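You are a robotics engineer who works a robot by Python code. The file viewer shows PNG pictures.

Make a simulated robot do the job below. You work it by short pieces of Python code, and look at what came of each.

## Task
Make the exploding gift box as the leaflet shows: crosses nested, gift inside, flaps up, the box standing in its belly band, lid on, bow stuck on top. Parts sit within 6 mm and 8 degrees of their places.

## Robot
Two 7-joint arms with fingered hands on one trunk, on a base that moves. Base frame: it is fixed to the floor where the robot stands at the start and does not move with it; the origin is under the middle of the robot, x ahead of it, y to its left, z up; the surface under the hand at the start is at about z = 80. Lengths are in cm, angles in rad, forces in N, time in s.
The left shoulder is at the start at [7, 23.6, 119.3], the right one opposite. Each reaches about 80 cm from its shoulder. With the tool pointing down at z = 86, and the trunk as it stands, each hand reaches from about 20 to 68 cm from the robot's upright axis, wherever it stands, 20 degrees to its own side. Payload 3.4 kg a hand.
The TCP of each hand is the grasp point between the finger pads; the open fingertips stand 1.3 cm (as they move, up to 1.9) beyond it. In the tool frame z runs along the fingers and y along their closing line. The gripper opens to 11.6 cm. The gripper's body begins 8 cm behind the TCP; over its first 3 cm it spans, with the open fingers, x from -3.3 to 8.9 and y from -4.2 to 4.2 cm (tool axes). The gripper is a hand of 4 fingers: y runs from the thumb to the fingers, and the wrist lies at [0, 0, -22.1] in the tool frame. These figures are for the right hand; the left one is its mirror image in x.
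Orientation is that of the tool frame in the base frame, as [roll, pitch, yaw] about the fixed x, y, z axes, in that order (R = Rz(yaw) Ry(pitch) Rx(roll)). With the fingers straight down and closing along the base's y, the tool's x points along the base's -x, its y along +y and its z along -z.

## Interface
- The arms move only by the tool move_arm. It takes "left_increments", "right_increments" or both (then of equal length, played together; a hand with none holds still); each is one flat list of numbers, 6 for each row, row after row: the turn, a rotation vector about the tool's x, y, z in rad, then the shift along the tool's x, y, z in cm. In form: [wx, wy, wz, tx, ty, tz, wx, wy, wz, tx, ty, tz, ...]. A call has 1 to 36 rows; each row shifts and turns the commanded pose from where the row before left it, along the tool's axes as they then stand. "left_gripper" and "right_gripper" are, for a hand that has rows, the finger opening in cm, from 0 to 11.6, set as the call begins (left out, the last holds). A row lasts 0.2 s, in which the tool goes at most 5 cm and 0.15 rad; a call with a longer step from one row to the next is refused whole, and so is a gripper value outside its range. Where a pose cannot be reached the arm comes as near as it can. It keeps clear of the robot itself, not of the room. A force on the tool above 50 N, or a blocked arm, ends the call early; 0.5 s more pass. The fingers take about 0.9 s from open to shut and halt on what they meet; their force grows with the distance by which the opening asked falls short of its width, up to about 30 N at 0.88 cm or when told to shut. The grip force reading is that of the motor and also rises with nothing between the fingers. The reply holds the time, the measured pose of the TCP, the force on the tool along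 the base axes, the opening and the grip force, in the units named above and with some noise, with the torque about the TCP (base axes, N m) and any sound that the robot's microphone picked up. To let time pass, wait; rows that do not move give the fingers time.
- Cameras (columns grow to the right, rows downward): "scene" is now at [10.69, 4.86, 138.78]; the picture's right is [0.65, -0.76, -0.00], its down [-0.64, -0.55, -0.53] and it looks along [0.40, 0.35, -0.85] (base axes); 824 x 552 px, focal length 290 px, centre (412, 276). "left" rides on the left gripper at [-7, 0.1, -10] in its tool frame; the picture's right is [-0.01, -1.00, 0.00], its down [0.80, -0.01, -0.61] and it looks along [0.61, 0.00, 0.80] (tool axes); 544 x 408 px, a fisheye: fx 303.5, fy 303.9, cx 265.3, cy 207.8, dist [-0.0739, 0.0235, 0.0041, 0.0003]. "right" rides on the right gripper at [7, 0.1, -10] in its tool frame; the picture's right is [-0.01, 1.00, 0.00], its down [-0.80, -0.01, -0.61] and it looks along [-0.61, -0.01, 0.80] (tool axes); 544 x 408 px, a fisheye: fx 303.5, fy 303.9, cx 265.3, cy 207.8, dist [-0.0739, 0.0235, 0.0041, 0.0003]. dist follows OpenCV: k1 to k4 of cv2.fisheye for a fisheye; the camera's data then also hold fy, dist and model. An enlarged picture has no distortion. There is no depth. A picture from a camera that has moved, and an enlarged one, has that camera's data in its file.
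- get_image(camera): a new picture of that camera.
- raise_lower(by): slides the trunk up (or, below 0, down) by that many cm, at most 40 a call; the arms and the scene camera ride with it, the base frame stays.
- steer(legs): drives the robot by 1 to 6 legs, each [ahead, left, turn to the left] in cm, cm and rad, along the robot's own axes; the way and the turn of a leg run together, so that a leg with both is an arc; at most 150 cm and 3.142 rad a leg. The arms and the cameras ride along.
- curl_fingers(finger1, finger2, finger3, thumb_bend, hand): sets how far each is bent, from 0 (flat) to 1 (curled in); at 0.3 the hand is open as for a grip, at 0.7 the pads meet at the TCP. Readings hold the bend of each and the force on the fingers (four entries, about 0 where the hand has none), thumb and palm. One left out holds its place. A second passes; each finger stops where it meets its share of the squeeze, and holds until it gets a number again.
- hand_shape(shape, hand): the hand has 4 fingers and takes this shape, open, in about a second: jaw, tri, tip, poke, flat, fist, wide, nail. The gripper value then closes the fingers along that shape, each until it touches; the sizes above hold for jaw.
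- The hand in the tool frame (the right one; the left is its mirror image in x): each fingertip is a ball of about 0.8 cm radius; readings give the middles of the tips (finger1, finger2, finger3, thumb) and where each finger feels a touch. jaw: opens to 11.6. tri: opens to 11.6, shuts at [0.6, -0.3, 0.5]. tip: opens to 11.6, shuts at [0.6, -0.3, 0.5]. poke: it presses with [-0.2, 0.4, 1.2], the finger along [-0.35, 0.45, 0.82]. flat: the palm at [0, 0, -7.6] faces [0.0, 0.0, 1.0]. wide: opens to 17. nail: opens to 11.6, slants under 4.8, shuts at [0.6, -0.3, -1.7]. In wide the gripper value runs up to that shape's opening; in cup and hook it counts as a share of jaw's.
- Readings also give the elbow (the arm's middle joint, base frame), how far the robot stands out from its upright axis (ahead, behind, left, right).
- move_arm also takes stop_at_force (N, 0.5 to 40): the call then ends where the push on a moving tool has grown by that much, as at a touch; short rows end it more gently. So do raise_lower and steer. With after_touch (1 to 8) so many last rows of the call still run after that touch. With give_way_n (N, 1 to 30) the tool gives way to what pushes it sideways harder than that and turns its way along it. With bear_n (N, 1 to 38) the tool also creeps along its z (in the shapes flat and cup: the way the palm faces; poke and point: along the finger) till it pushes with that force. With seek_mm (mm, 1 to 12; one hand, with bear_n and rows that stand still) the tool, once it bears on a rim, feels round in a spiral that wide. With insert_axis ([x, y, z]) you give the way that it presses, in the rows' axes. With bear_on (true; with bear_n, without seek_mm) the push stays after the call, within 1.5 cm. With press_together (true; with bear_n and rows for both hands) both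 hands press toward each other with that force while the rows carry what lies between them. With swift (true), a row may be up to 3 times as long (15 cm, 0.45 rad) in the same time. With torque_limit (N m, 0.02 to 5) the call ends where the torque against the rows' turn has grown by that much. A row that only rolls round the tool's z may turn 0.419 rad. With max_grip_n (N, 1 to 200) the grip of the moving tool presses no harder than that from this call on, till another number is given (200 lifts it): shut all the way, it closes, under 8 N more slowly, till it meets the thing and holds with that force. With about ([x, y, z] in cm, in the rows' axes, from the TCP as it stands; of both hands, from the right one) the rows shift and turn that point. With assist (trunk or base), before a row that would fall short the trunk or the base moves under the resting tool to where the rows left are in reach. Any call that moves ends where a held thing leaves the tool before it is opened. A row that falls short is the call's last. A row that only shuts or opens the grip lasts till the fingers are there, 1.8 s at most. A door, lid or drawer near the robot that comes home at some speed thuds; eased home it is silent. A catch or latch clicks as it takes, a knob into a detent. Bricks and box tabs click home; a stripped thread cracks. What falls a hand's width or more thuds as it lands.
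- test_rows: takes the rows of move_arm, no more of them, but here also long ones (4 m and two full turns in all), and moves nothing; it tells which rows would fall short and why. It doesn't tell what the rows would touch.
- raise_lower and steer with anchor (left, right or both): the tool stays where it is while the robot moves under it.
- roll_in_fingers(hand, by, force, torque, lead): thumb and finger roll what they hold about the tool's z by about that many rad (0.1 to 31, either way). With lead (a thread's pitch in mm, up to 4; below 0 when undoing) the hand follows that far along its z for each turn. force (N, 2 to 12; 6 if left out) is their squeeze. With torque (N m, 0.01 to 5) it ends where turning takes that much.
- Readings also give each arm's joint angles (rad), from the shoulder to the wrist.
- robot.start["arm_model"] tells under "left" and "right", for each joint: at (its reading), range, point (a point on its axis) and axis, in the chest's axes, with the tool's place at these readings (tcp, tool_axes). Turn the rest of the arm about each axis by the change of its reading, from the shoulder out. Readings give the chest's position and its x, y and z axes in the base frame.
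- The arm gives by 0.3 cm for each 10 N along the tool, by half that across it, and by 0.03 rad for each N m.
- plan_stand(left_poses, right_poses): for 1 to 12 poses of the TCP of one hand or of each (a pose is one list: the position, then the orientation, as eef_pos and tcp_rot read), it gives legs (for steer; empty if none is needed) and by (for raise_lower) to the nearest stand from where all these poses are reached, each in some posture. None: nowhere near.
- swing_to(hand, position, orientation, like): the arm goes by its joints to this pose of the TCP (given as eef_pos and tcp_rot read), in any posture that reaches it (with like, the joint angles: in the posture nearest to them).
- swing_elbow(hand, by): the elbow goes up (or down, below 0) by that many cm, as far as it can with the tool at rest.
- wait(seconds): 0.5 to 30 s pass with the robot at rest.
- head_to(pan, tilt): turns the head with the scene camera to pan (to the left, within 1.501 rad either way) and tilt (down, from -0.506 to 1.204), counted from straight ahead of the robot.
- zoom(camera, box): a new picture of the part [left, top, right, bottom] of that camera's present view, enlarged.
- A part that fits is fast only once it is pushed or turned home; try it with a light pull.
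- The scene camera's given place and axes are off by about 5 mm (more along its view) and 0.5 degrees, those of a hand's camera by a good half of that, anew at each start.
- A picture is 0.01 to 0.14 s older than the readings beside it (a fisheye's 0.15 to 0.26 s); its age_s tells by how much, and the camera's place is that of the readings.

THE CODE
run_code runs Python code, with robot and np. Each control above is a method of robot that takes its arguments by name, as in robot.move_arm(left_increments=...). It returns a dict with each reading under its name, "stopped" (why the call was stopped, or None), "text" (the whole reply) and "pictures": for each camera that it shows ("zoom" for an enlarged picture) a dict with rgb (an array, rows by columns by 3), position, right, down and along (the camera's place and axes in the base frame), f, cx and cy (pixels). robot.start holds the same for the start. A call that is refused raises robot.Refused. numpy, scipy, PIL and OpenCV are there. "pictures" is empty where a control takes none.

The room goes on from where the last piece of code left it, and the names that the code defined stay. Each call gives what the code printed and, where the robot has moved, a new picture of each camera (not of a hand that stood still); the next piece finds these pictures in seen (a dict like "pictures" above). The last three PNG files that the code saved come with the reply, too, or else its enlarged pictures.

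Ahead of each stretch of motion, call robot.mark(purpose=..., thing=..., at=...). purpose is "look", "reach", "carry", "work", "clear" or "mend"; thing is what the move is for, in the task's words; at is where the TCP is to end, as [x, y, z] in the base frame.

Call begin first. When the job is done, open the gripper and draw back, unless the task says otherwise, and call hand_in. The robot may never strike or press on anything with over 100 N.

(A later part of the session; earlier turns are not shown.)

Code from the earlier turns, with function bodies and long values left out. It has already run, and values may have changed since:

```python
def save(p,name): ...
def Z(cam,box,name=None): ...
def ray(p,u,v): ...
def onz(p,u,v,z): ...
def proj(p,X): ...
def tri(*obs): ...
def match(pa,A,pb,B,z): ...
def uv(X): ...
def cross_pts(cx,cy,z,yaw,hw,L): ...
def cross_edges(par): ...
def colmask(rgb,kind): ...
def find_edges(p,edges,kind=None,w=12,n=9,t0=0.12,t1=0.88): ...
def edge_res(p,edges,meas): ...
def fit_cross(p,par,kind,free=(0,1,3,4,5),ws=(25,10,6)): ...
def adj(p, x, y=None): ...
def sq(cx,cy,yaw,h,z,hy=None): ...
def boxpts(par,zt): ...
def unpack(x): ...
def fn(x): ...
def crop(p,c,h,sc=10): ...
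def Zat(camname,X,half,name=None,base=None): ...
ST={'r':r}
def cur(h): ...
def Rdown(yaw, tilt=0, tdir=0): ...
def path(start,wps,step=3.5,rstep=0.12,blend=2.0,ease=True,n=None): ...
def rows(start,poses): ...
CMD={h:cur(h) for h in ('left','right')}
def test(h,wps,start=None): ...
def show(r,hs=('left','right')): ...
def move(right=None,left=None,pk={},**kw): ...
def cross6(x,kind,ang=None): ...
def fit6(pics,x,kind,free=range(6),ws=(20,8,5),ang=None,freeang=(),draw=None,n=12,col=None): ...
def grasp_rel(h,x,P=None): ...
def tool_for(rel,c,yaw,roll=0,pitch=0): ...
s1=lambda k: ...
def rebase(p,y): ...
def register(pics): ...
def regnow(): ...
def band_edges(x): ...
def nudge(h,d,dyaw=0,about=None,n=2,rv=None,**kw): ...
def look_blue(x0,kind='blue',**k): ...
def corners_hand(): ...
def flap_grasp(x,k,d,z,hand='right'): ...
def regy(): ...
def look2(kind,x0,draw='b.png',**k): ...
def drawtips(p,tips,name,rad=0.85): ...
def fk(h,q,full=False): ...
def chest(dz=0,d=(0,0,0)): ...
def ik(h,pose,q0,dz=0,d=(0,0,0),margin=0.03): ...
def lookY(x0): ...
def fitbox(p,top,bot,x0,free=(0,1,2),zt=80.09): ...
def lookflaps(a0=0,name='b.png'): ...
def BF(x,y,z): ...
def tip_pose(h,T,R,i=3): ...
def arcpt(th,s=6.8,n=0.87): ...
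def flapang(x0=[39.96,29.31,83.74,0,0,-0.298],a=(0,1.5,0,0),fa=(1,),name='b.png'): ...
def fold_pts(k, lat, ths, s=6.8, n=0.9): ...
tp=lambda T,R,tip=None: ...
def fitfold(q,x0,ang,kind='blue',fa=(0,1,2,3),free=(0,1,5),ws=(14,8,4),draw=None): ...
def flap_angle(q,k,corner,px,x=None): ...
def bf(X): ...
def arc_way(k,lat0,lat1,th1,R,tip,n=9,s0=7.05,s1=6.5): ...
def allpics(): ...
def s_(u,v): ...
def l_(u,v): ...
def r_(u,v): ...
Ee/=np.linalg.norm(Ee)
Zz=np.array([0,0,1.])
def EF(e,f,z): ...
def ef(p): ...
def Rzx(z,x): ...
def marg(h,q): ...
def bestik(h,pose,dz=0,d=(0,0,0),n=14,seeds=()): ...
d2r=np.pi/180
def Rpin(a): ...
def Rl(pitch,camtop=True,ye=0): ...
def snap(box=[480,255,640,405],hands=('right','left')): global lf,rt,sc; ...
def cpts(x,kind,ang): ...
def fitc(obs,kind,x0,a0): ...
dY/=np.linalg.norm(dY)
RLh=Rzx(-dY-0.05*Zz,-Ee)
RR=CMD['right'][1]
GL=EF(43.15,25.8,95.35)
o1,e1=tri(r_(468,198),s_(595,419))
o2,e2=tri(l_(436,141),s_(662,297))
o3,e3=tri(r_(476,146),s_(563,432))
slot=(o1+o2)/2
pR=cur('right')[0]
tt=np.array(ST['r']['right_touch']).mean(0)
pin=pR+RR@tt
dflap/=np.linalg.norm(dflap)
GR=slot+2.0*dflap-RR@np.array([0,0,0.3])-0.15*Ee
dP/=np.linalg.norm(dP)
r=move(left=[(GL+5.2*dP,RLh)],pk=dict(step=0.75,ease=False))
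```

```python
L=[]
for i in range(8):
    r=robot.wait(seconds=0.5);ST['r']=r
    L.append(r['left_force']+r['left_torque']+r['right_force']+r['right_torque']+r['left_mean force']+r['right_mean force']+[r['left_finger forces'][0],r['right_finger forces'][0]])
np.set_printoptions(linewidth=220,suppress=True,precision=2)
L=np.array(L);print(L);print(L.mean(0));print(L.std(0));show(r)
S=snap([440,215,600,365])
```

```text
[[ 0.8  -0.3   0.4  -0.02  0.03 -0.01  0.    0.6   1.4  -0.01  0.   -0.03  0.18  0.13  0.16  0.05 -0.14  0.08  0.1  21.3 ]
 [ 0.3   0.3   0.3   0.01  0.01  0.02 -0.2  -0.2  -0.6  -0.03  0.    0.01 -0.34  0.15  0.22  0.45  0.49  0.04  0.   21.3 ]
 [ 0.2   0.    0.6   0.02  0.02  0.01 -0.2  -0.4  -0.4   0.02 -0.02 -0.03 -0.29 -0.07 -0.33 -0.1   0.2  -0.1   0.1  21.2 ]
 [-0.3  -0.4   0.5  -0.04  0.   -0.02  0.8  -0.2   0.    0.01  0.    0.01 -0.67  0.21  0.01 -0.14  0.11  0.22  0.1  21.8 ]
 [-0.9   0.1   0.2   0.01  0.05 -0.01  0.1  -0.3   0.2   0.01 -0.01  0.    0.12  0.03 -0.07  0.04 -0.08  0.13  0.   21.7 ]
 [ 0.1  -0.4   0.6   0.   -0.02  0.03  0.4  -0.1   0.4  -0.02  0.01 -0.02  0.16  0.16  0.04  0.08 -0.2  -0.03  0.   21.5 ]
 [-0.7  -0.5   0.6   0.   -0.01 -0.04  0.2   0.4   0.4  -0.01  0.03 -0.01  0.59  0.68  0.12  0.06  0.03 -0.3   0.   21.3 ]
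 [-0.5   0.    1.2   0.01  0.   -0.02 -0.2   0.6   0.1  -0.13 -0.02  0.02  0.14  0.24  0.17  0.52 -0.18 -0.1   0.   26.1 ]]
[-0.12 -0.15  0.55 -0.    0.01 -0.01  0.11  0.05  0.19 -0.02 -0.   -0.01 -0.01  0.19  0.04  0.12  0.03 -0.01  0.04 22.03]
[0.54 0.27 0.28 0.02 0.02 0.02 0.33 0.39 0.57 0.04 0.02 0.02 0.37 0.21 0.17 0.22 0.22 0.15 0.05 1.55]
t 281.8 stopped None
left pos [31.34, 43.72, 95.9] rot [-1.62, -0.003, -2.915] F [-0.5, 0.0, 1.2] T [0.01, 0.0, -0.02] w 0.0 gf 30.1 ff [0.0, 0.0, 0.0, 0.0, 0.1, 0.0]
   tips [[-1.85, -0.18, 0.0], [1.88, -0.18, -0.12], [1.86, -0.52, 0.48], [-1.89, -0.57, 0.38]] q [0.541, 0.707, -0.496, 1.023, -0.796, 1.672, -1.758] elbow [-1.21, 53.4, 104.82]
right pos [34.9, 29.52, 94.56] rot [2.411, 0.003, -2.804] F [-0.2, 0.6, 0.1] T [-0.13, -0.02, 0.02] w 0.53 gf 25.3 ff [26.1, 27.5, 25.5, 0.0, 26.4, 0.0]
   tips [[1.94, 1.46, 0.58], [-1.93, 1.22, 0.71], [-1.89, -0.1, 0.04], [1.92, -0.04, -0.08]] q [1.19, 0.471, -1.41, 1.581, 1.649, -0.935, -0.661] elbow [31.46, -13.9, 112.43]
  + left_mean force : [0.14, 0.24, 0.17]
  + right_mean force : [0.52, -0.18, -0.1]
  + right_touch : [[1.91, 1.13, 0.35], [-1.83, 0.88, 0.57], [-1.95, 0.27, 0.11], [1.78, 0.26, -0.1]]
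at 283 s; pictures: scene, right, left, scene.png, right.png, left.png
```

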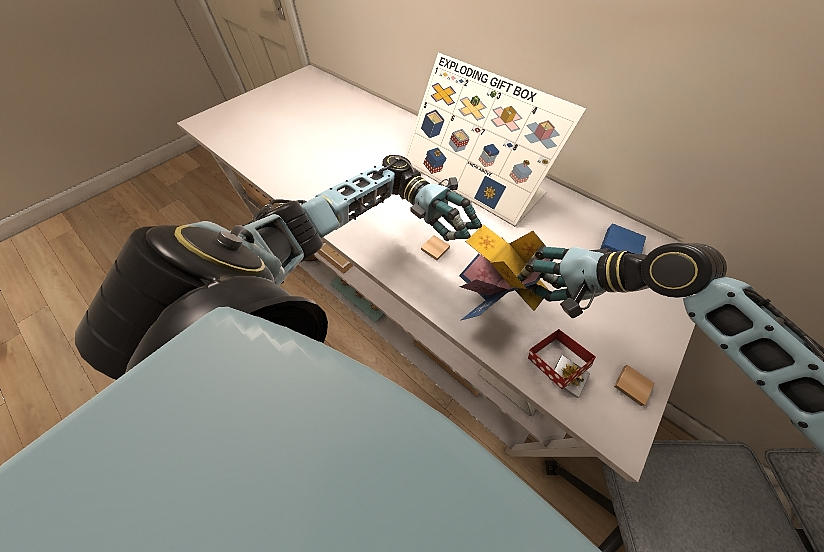

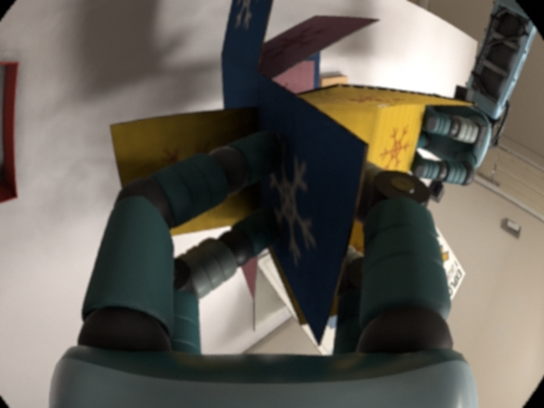

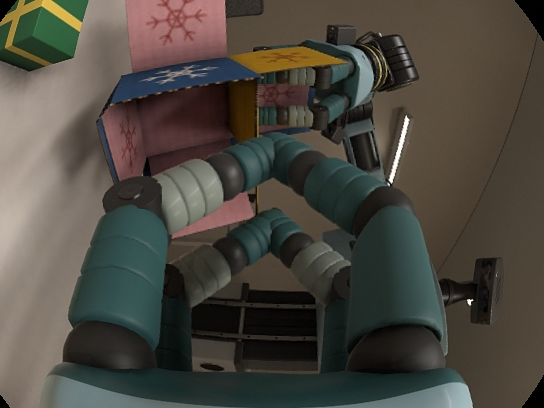

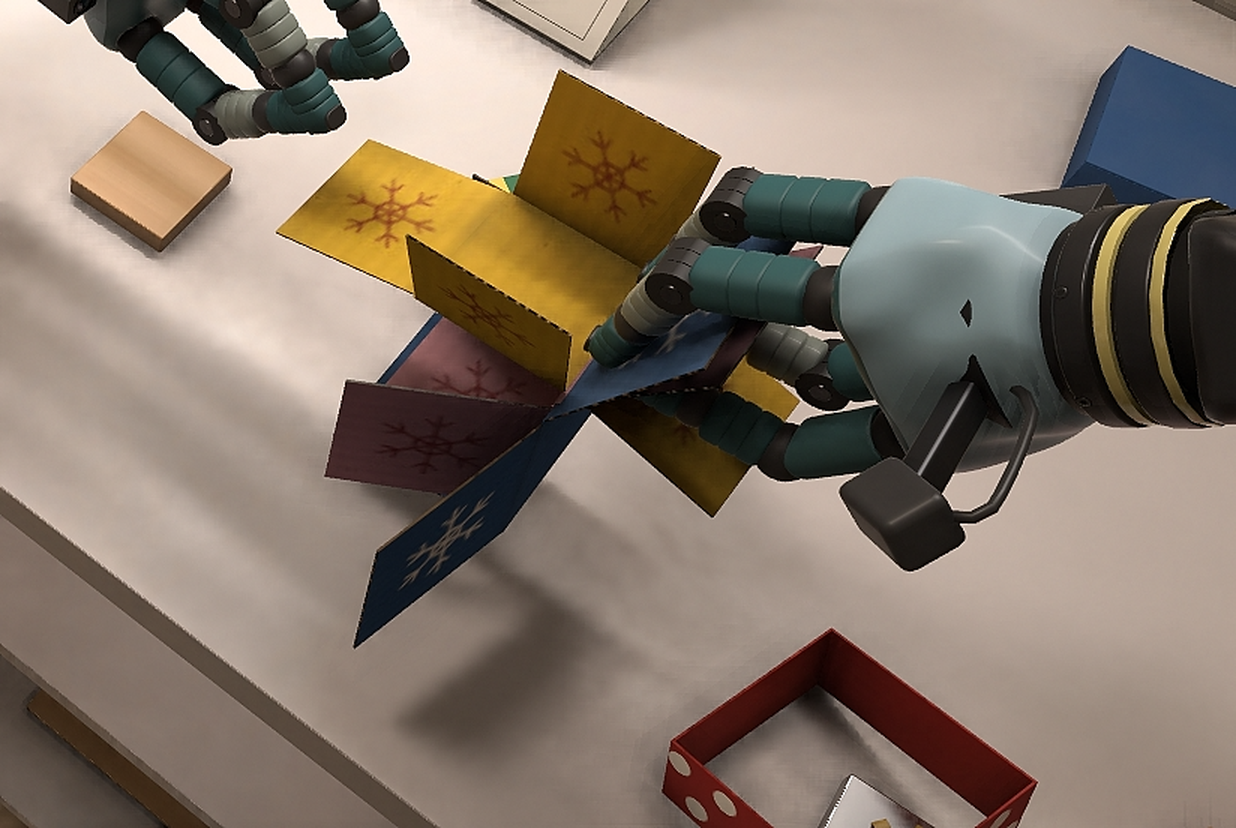

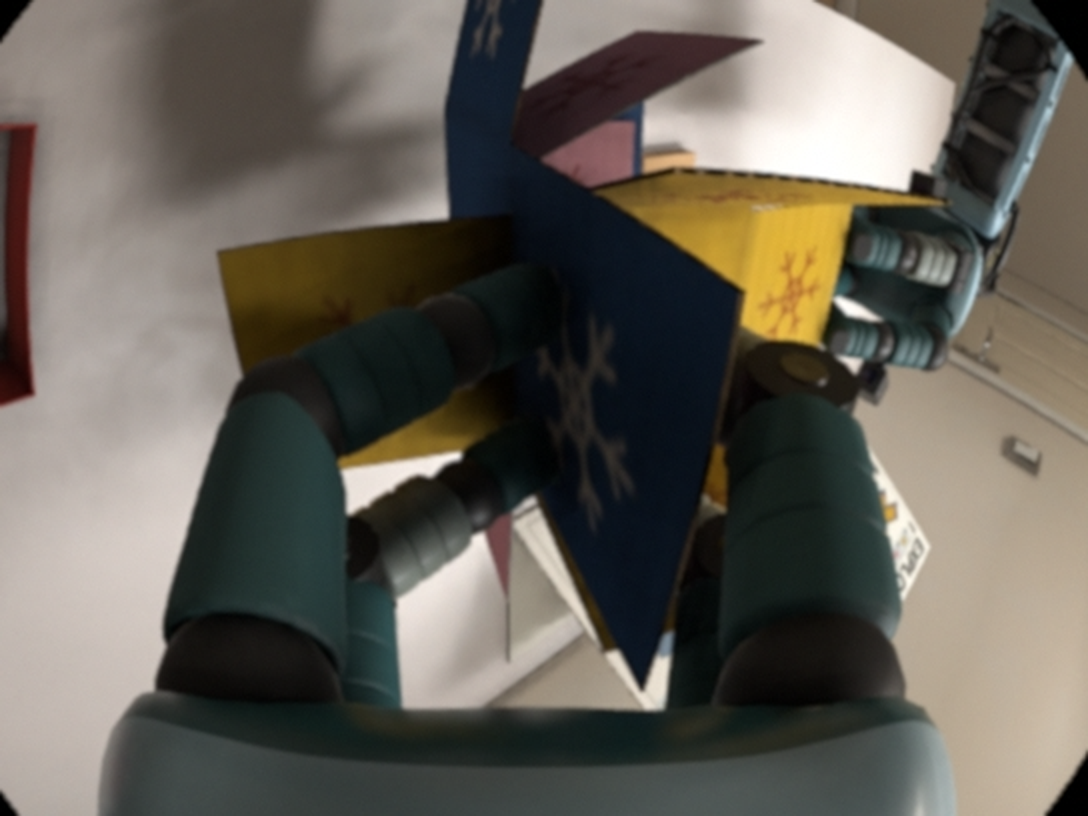

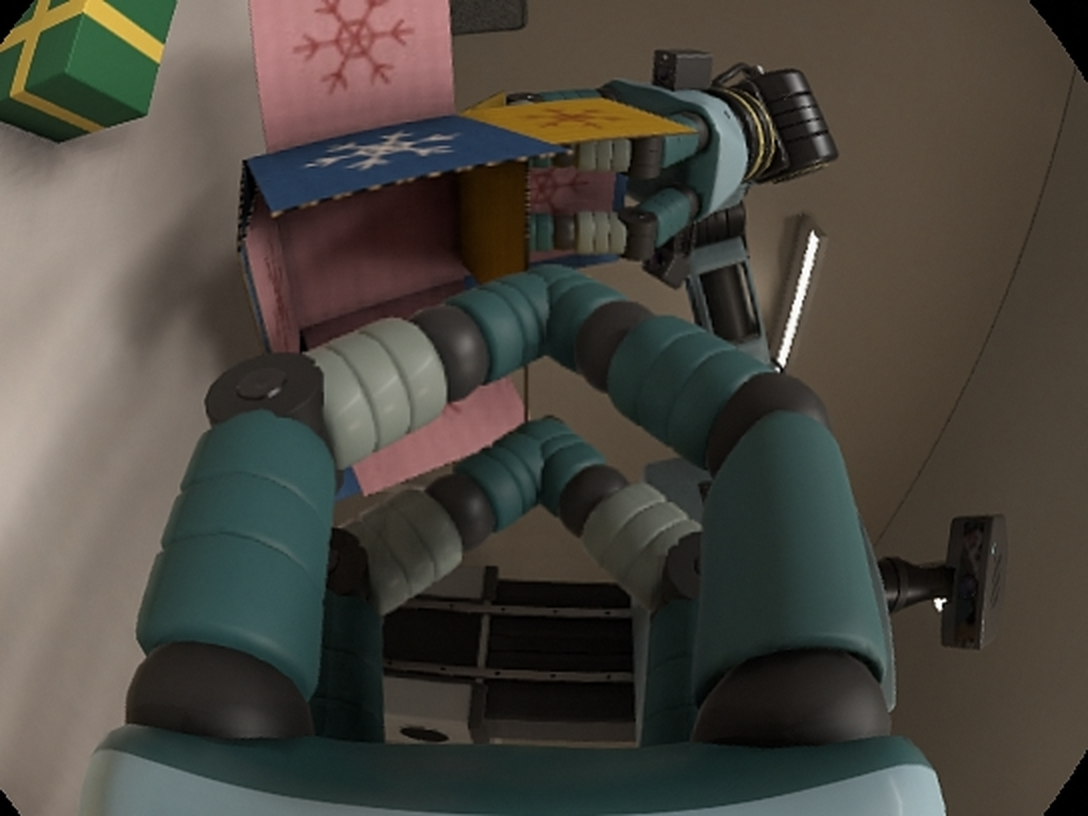

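```python
RL2=Rzx(-dY-0.15*Zz,-Ee)
CMD['left']=(cur('left')[0],RLh)
GL=EF(43.0,22.9,94.7)
robot.mark(purpose='mend',thing='yellow cross',at=list(GL))
pL=CMD['left'][0]
r=move(left=[(pL+0.8*dY-0.6*Zz,RLh)],left_gripper=5.0,max_grip_n=14,pk=dict(n=3))
r=move(left=[(GL,RL2)],pk=dict(step=1.6))
S=snap([440,215,600,365])
```

```text
t 284.3 stopped None
left pos [31.13, 44.34, 95.16] rot [-1.62, -0.003, -2.916] F [0.5, -0.3, 0.4] T [-0.04, 0.03, 0.01] w 4.91 gf 0.0 ff [0.1, 0.0, 0.0, 0.1, 0.0, 0.1]
   tips [[-1.91, 3.18, 0.48], [1.88, 3.32, 0.51], [1.92, -3.32, 0.44], [-1.89, -3.26, 0.49]] q [0.557, 0.7, -0.501, 0.969, -0.803, 1.702, -1.784] elbow [-0.79, 53.41, 104.39]
  + right_touch : [[1.9, 0.71, 0.27], [-1.93, 0.59, 0.37], [-1.93, 0.54, 0.17], [1.76, 0.6, 0.18]]
  + left joints allow a turn about the tool's z of : [1.222, -5.061]
t 286.6 stopped None
left pos [33.53, 35.38, 94.59] rot [-1.719, -0.012, -2.911] F [0.0, -0.2, -0.2] T [-0.02, 0.02, -0.03] w 4.96 gf 0.0 ff [0.0, 0.1, 0.1, 0.0, 0.1, 0.1]
   tips [[-1.91, 3.18, 0.48], [1.88, 3.32, 0.51], [1.92, -3.32, 0.44], [-1.89, -3.26, 0.49]] q [0.489, 0.67, -0.564, 1.281, -0.908, 1.412, -1.637] elbow [-1.22, 51.83, 103.07]
  + right_touch : [[1.93, 0.73, 0.26], [-1.81, 0.6, 0.39], [-1.75, 0.49, 0.22], [1.83, 0.54, 0.08]]
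  + left joints allow a turn about the tool's z of : [1.396, -5.061]
at 288 s; pictures: scene, left, scene.png, right.png, left.png
```

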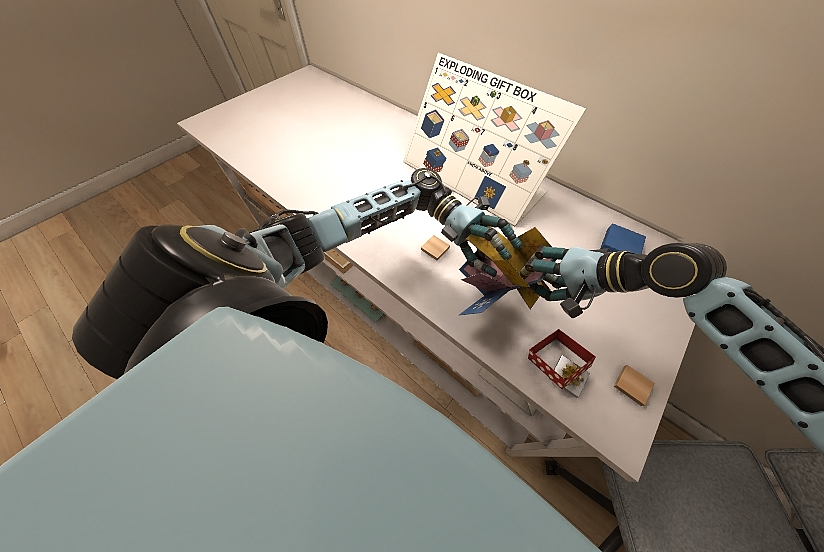

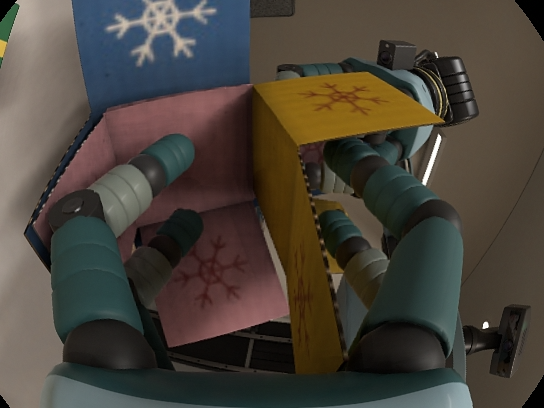

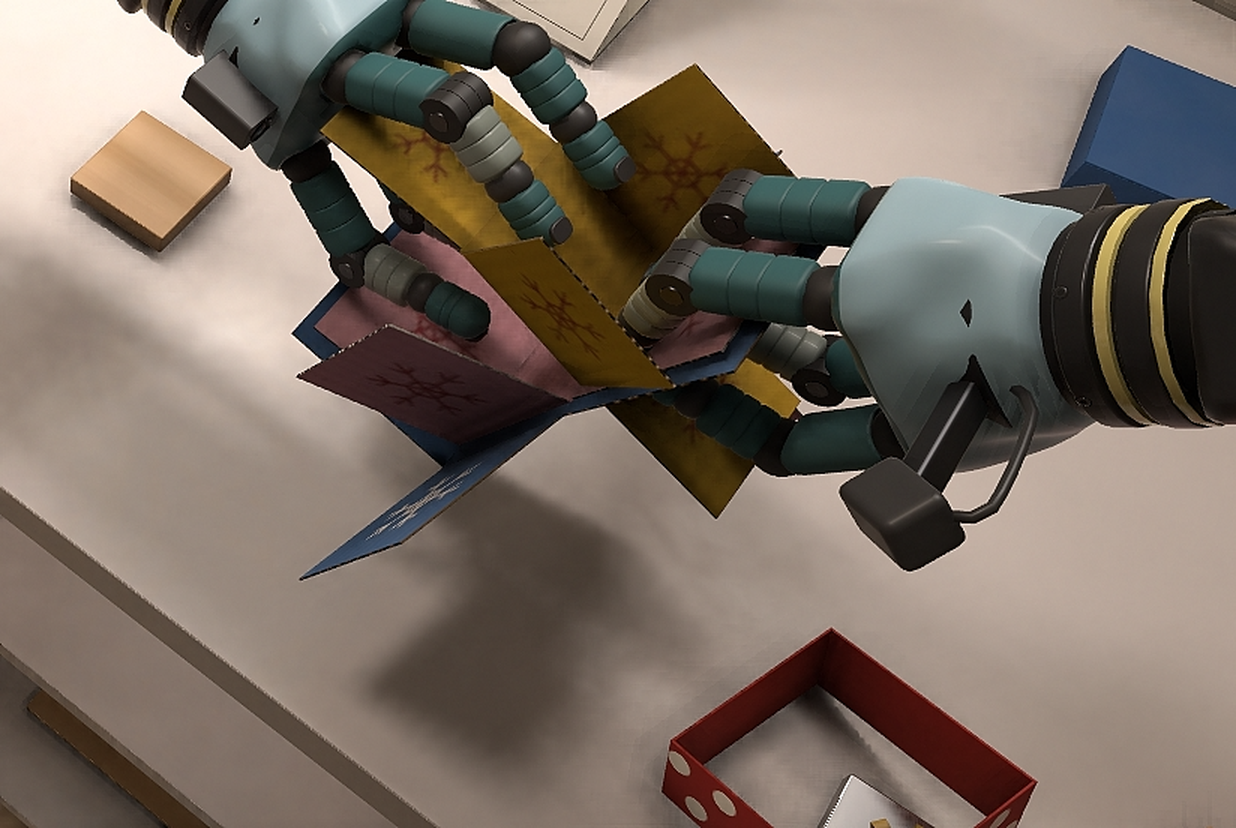

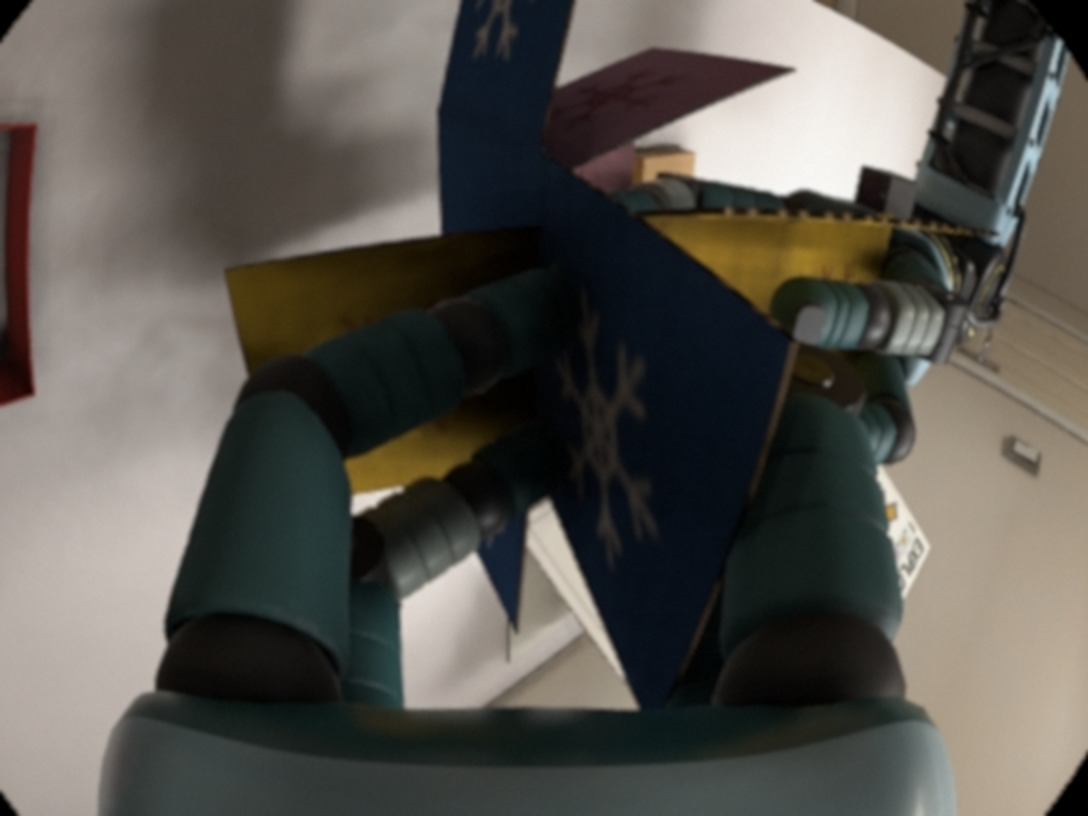

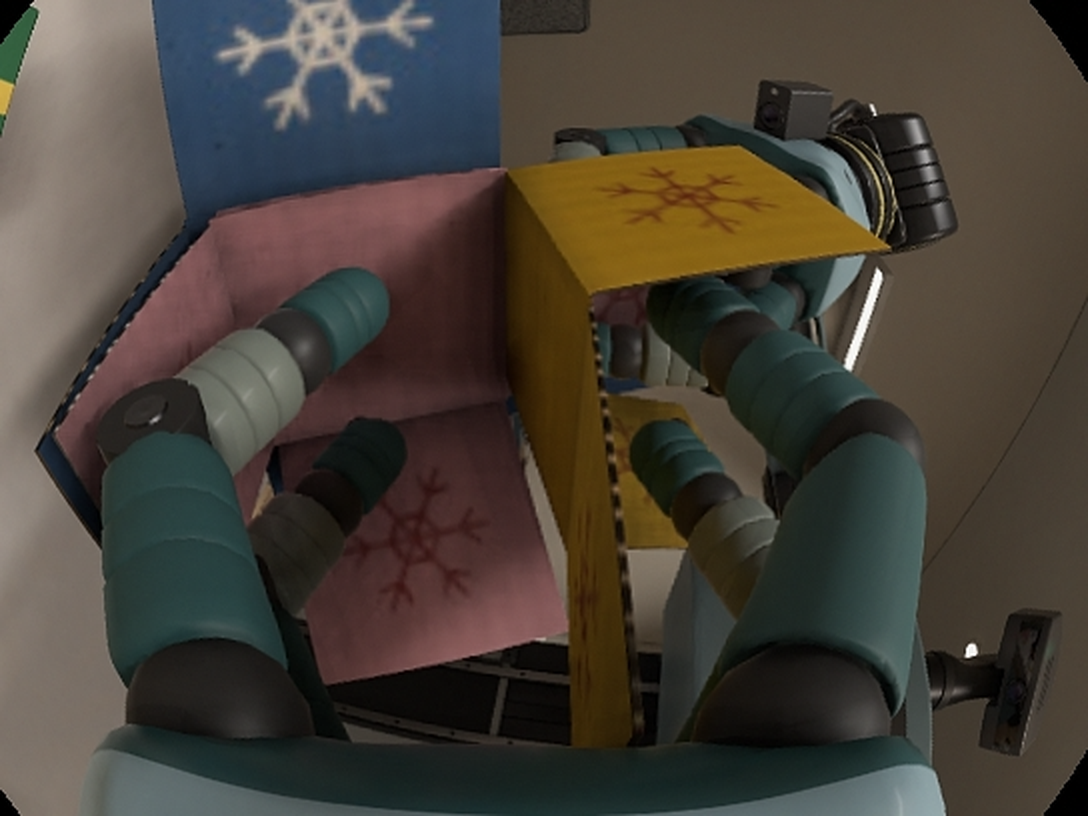

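```python
GL=GL+0.7*Zz
robot.mark(purpose='mend',thing='yellow cross',at=list(GL))
r=move(left=[(GL,RL2)],left_gripper=0,max_grip_n=14,pk=dict(n=3))
r=robot.move_arm(left_increments=[0]*6,left_gripper=0);ST['r']=r;show(r,('left',))
S=snap([440,215,600,365])
```

```text
t 289.2 stopped None
left pos [33.55, 35.49, 95.38] rot [-1.72, -0.013, -2.912] F [-0.2, 0.0, 0.5] T [-0.01, 0.03, 0.04] w 2.33 gf 0.1 ff [0.1, 0.0, 0.1, 0.1, 0.0, 0.0]
   tips [[-1.89, 1.96, 0.52], [1.85, 1.85, 0.41], [1.82, -2.99, 0.49], [-1.89, -1.65, 0.51]] q [0.487, 0.681, -0.559, 1.304, -0.902, 1.407, -1.62] elbow [-1.52, 52.19, 102.98]
  + right_touch : [[1.91, 0.67, 0.37], [-1.82, 0.6, 0.4], [-1.77, 0.57, 0.06], [1.8, 0.7, -0.16]]
  + left joints allow a turn about the tool's z of : [1.396, -5.061]
t 290.2 stopped None
left pos [33.55, 35.49, 95.37] rot [-1.72, -0.013, -2.912] F [0.5, -0.2, -0.3] T [-0.03, -0.03, -0.01] w 0.69 gf 0.1 ff [0.0, 0.2, 0.1, 0.0, 0.0, 0.0]
   tips [[-1.88, 1.2, 0.42], [1.93, 0.74, 0.45], [1.86, -1.89, 0.46], [-1.91, -1.22, 0.48]] q [0.487, 0.681, -0.559, 1.304, -0.902, 1.407, -1.62] elbow [-1.52, 52.19, 102.98]
  + left_mean force : [-0.09, 0.17, 0.12]
  + right_mean force : [0.1, 0.06, -0.01]
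  + right_touch : [[1.9, 0.78, 0.32], [-1.84, 0.56, 0.47], [-1.8, 0.44, 0.12], [1.78, 0.59, 0.08]]
  + left joints allow a turn about the tool's z of : [1.396, -5.061]
at 291 s; pictures: scene, left, scene.png, right.png, left.png
```

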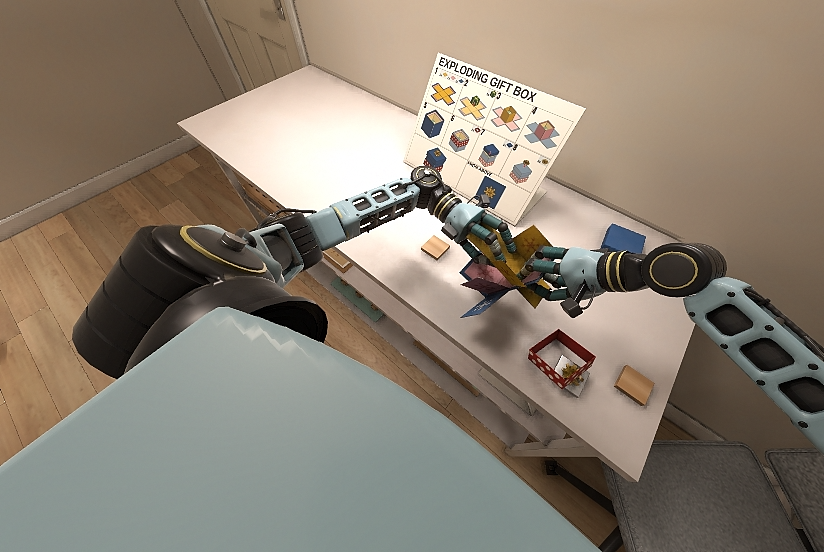

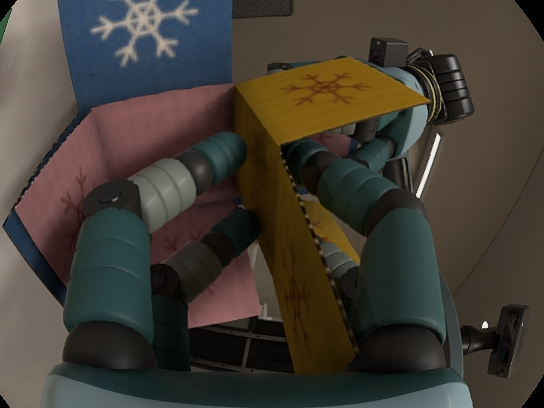

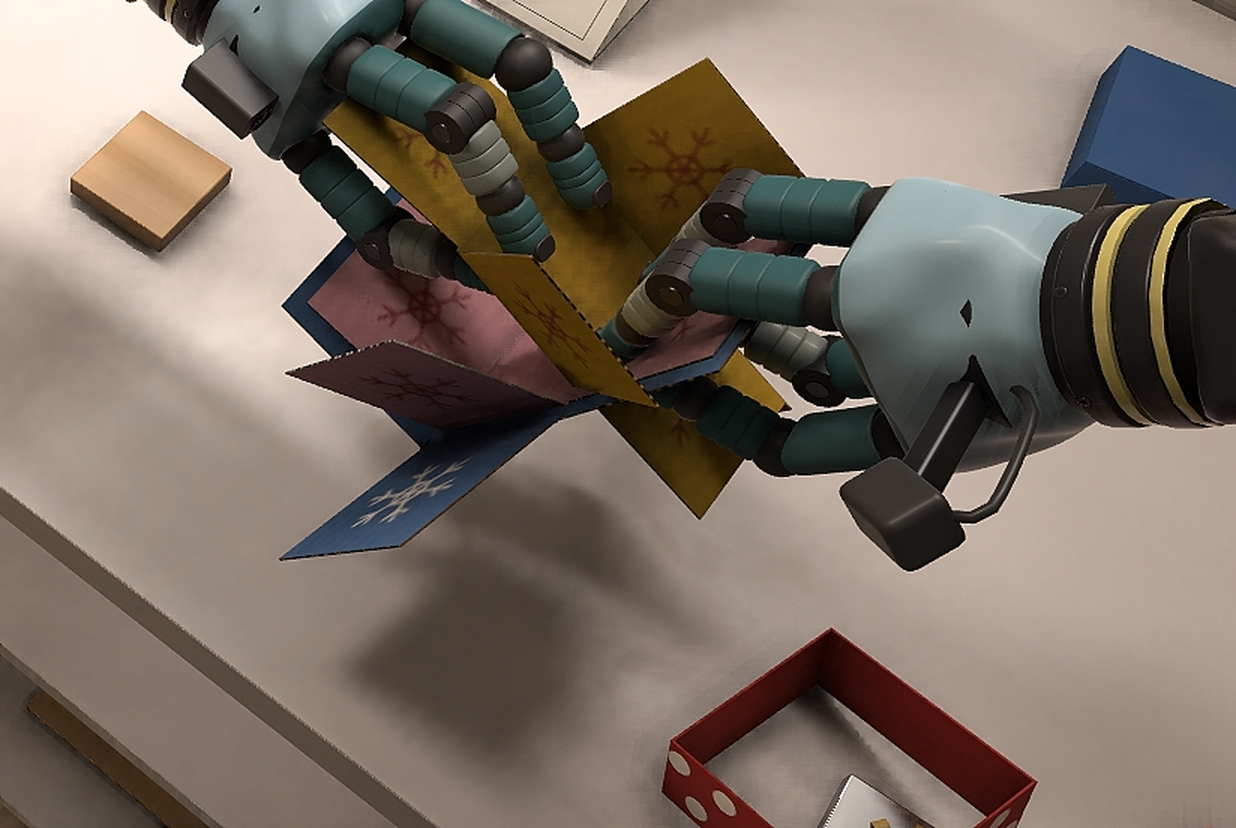

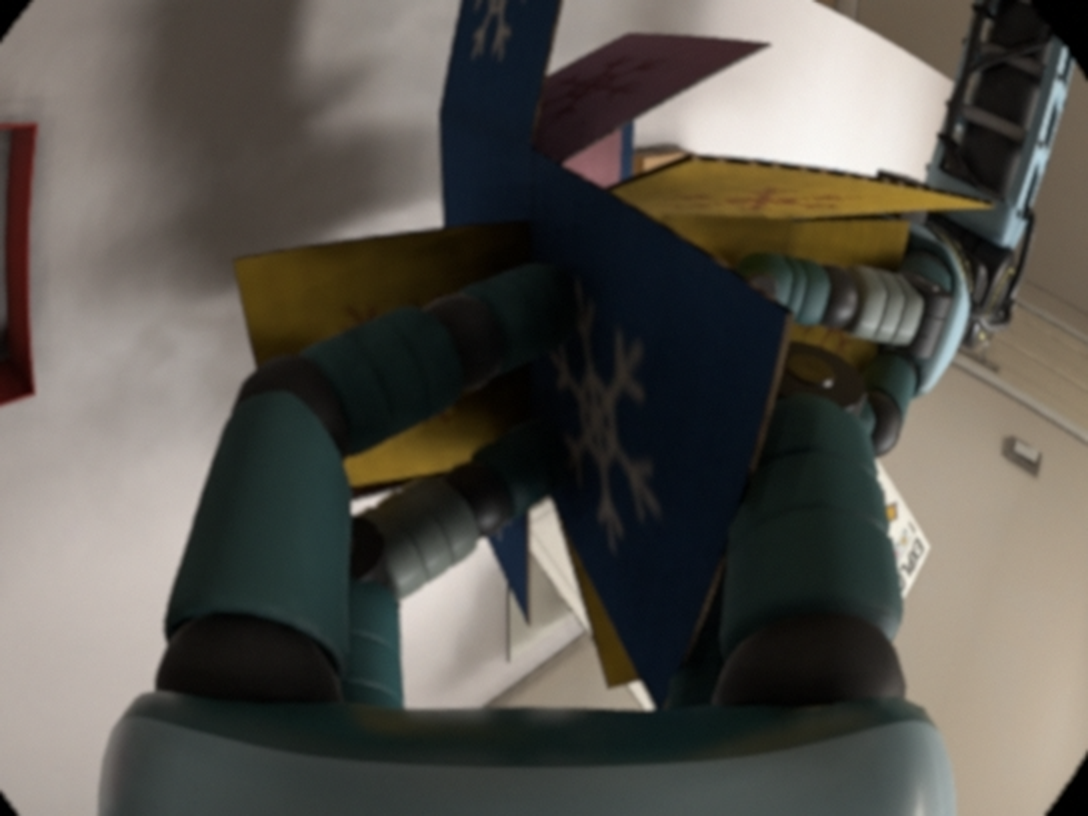

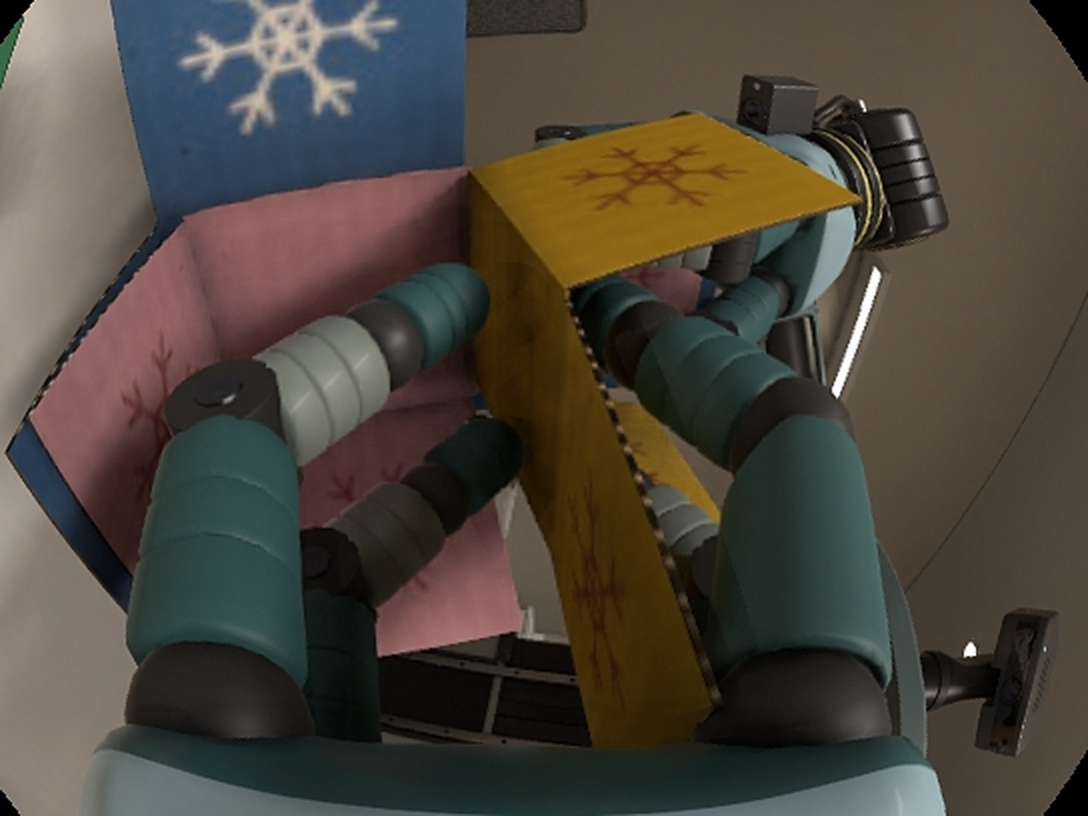

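```python
r=robot.wait(seconds=0.5);ST['r']=r;show(r,('left',))
if r['left_gripper_force']>8:
    CMD['right']=(cur('right')[0],RR)
    p=CMD['right'][0];back=-RR[:,2]
    tgt=p+7.0*back+0.5*Zz
    robot.mark(purpose='mend',thing='pink and blue crosses',at=list(tgt))
    r=move(right=[(p+0.3*back+0.4*RR[:,1],RR)],right_gripper=2.2,pk=dict(n=2))
    r=move(right=[(p+3.5*back+1.2*RR[:,1],RR),(p+7.5*back+1.5*RR[:,1],RR)],pk=dict(step=1.6),stop_at_force=6)
    S=snap([440,215,600,365])
```

```text
t 295.9 stopped None
left pos [33.57, 35.45, 95.33] rot [-1.722, -0.013, -2.911] F [0.6, -1.3, 0.3] T [-0.01, 0.02, 0.04] w 0.46 gf 13.9 ff [10.7, 14.1, 13.3, 0.1, 9.2, 0.1]
   tips [[-1.89, 0.47, 0.27], [1.93, 0.35, 0.28], [1.84, -0.82, 0.35], [-1.91, -0.77, 0.36]] q [0.485, 0.681, -0.559, 1.307, -0.904, 1.403, -1.62] elbow [-1.82, 52.31, 103.2]
  + left_mean force : [0.93, -2.35, 0.13]
  + left_touch : [[-1.84, -0.01, 0.44], [1.78, -0.2, 0.46], [1.87, -0.32, 0.32], [-1.84, -0.25, 0.03]]
  + right_mean force : [-1.17, 2.28, 1.33]
  + right_touch : [[1.83, 0.77, 0.32], [-1.91, 0.63, 0.42], [-1.9, 0.6, -0.05], [1.84, 0.55, -0.06]]
t 297.1 stopped None
right pos [34.95, 29.62, 95.34] rot [2.407, 0.005, -2.803] F [0.0, -2.0, 6.5] T [0.04, 0.05, 0.0] w 3.46 gf 2.8 ff [8.0, 6.7, 7.0, 0.1, 8.3, 0.0]
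   tips [[1.92, 2.58, 0.41], [-1.92, 2.59, 0.44], [-1.99, -2.33, 0.45], [1.86, -2.27, 0.37]] q [1.199, 0.475, -1.4, 1.59, 1.655, -0.944, -0.654] elbow [31.22, -13.83, 112.92]
  + left_touch : [[-1.93, -0.01, 0.35], [1.93, -0.11, 0.36], [1.92, -0.17, 0.23], [-1.94, -0.07, 0.23]]
  + right_touch : [[2.03, 3.33, -5.13], [-1.76, 3.38, -5.1], [-1.88, -4.08, -3.82], [1.8, -3.97, -3.82]]
  + right joints allow a turn about the tool's z of : [3.665, -2.269]
t 298.2 stopped stopped in row 2 (right hand): the held thing left the tool; the commanded pose is now the measured one
right pos [34.89, 29.65, 95.22] rot [2.412, 0.002, -2.802] F [-0.2, -0.1, 0.9] T [0.01, 0.0, 0.01] w 2.11 gf 0.1 ff [0.0, 0.0, 0.0, 0.0, 0.0, 0.1]
   tips [[1.88, 2.45, 0.57], [-1.98, 2.42, 0.62], [-1.88, -2.29, 0.59], [1.79, -2.16, 0.59]] q [1.199, 0.468, -1.401, 1.585, 1.651, -0.949, -0.651] elbow [31.76, -13.84, 113.06]
  + left_touch : [[-1.93, 0.1, 0.25], [1.89, -0.04, 0.43], [1.89, -0.14, 0.25], [-1.95, -0.13, 0.26]]
  + right joints allow a turn about the tool's z of : [3.665, -2.269]
  + stopped in row 2 (right hand) : the held thing left the tool; the commanded pose is now the measured one
at 299 s; pictures: scene, right, scene.png, right.png, left.png
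```

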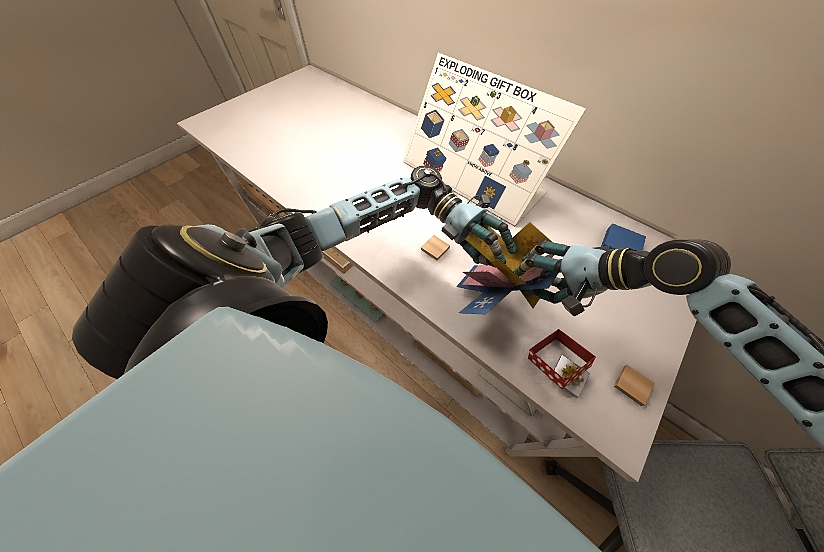

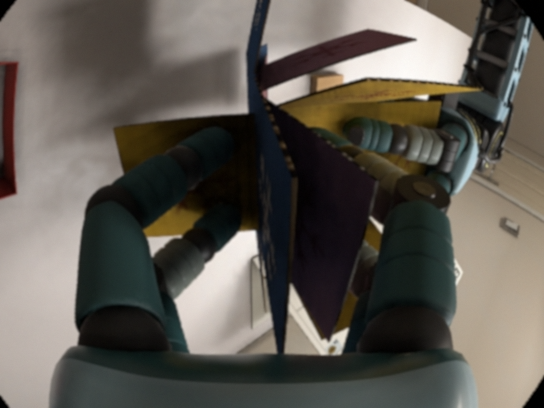

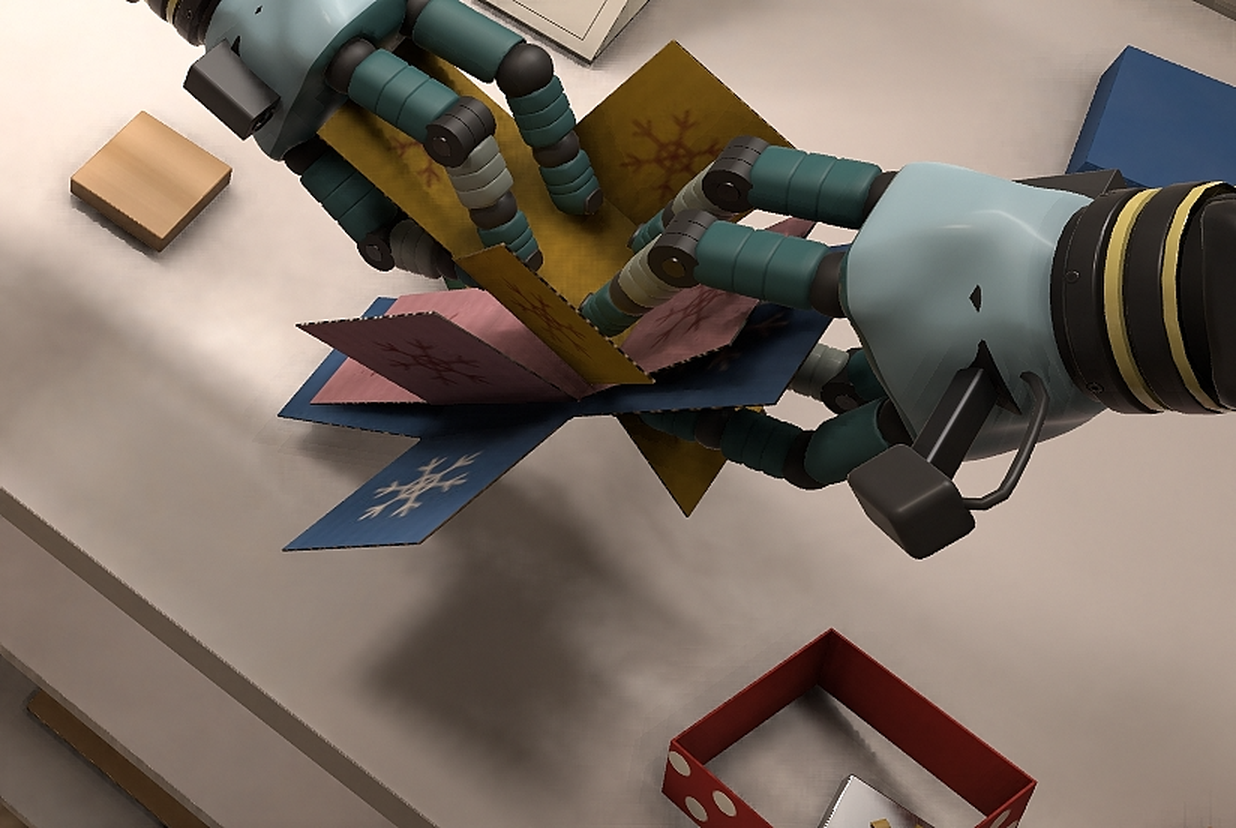

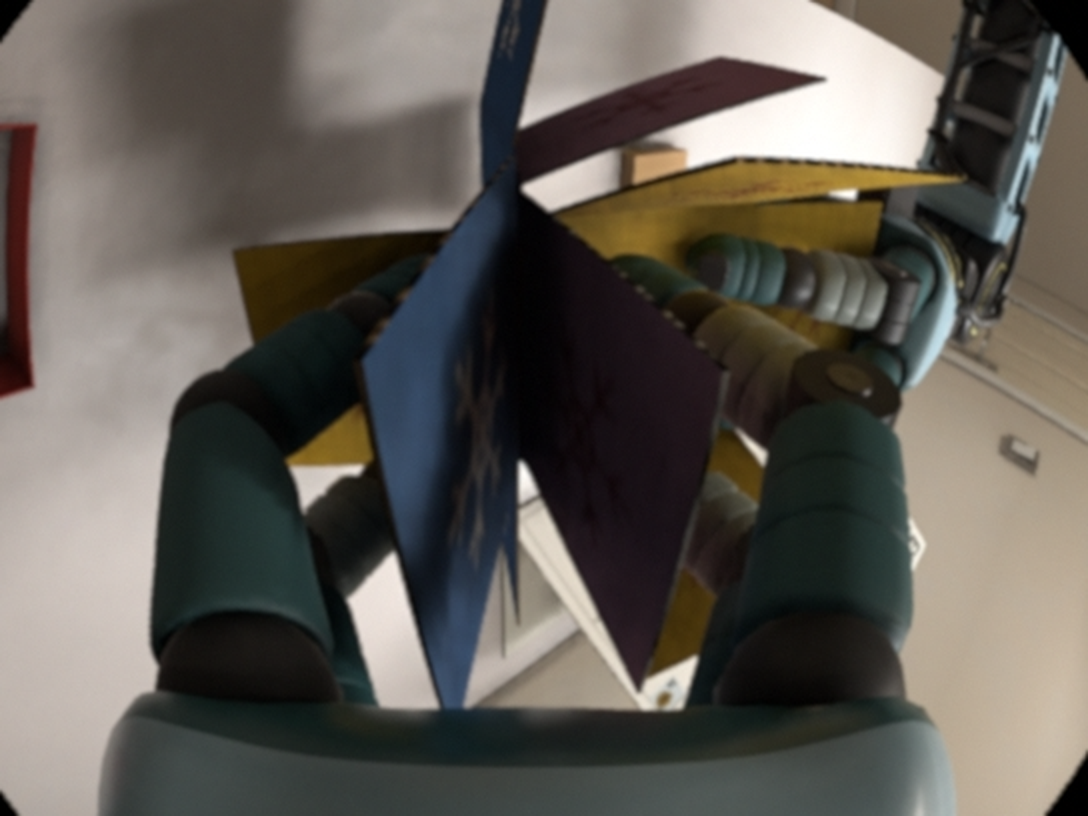

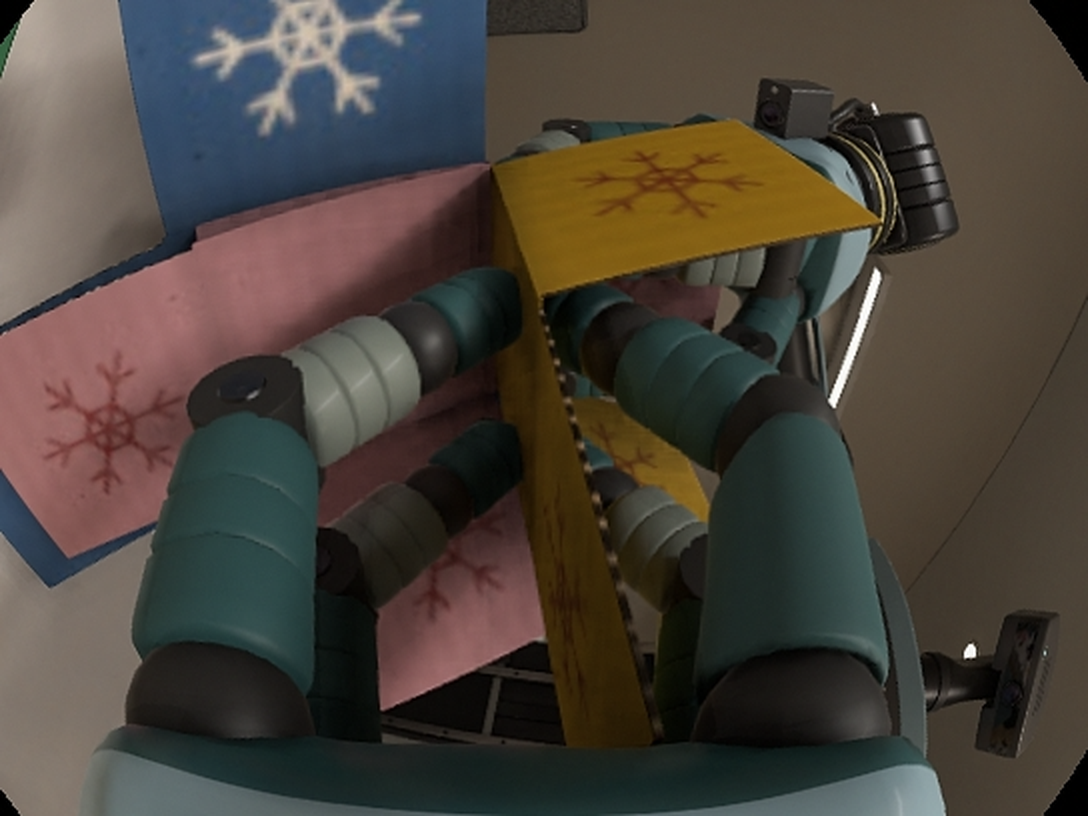

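```python
CMD['right']=(cur('right')[0],RR);CMD['left']=(GL,RL2)
p=CMD['right'][0];back=-RR[:,2]
tgt=p+9*back+1.0*Zz
robot.mark(purpose='mend',thing='pink and blue crosses',at=list(tgt))
r=move(right=[(p+7*back,RR),(tgt,Rpin(-52*d2r))],right_gripper=4.0,pk=dict(step=1.8))
S=snap([440,215,600,365])
```

```text
t 302.2 stopped None
right pos [36.74, 24.13, 102.84] rot [2.231, -0.001, -2.816] F [0.2, 0.0, -0.5] T [0.01, -0.03, 0.01] w 4.02 gf 0.0 ff [0.0, 0.0, 0.0, 0.1, 0.0, 0.1]
   tips [[1.91, 2.84, 0.51], [-1.89, 2.85, 0.48], [-1.93, -2.84, 0.55], [1.91, -2.81, 0.58]] q [1.152, 0.716, -1.206, 1.745, 1.869, -0.984, -0.784] elbow [30.14, -20.6, 113.44]
  + left_touch : [[-1.94, 0.02, 0.21], [1.93, -0.06, 0.36], [1.88, -0.14, 0.35], [-1.87, -0.15, 0.21]]
  + right joints allow a turn about the tool's z of : [4.363, -2.269]
at 303 s; pictures: scene, right, scene.png, right.png, left.png
```

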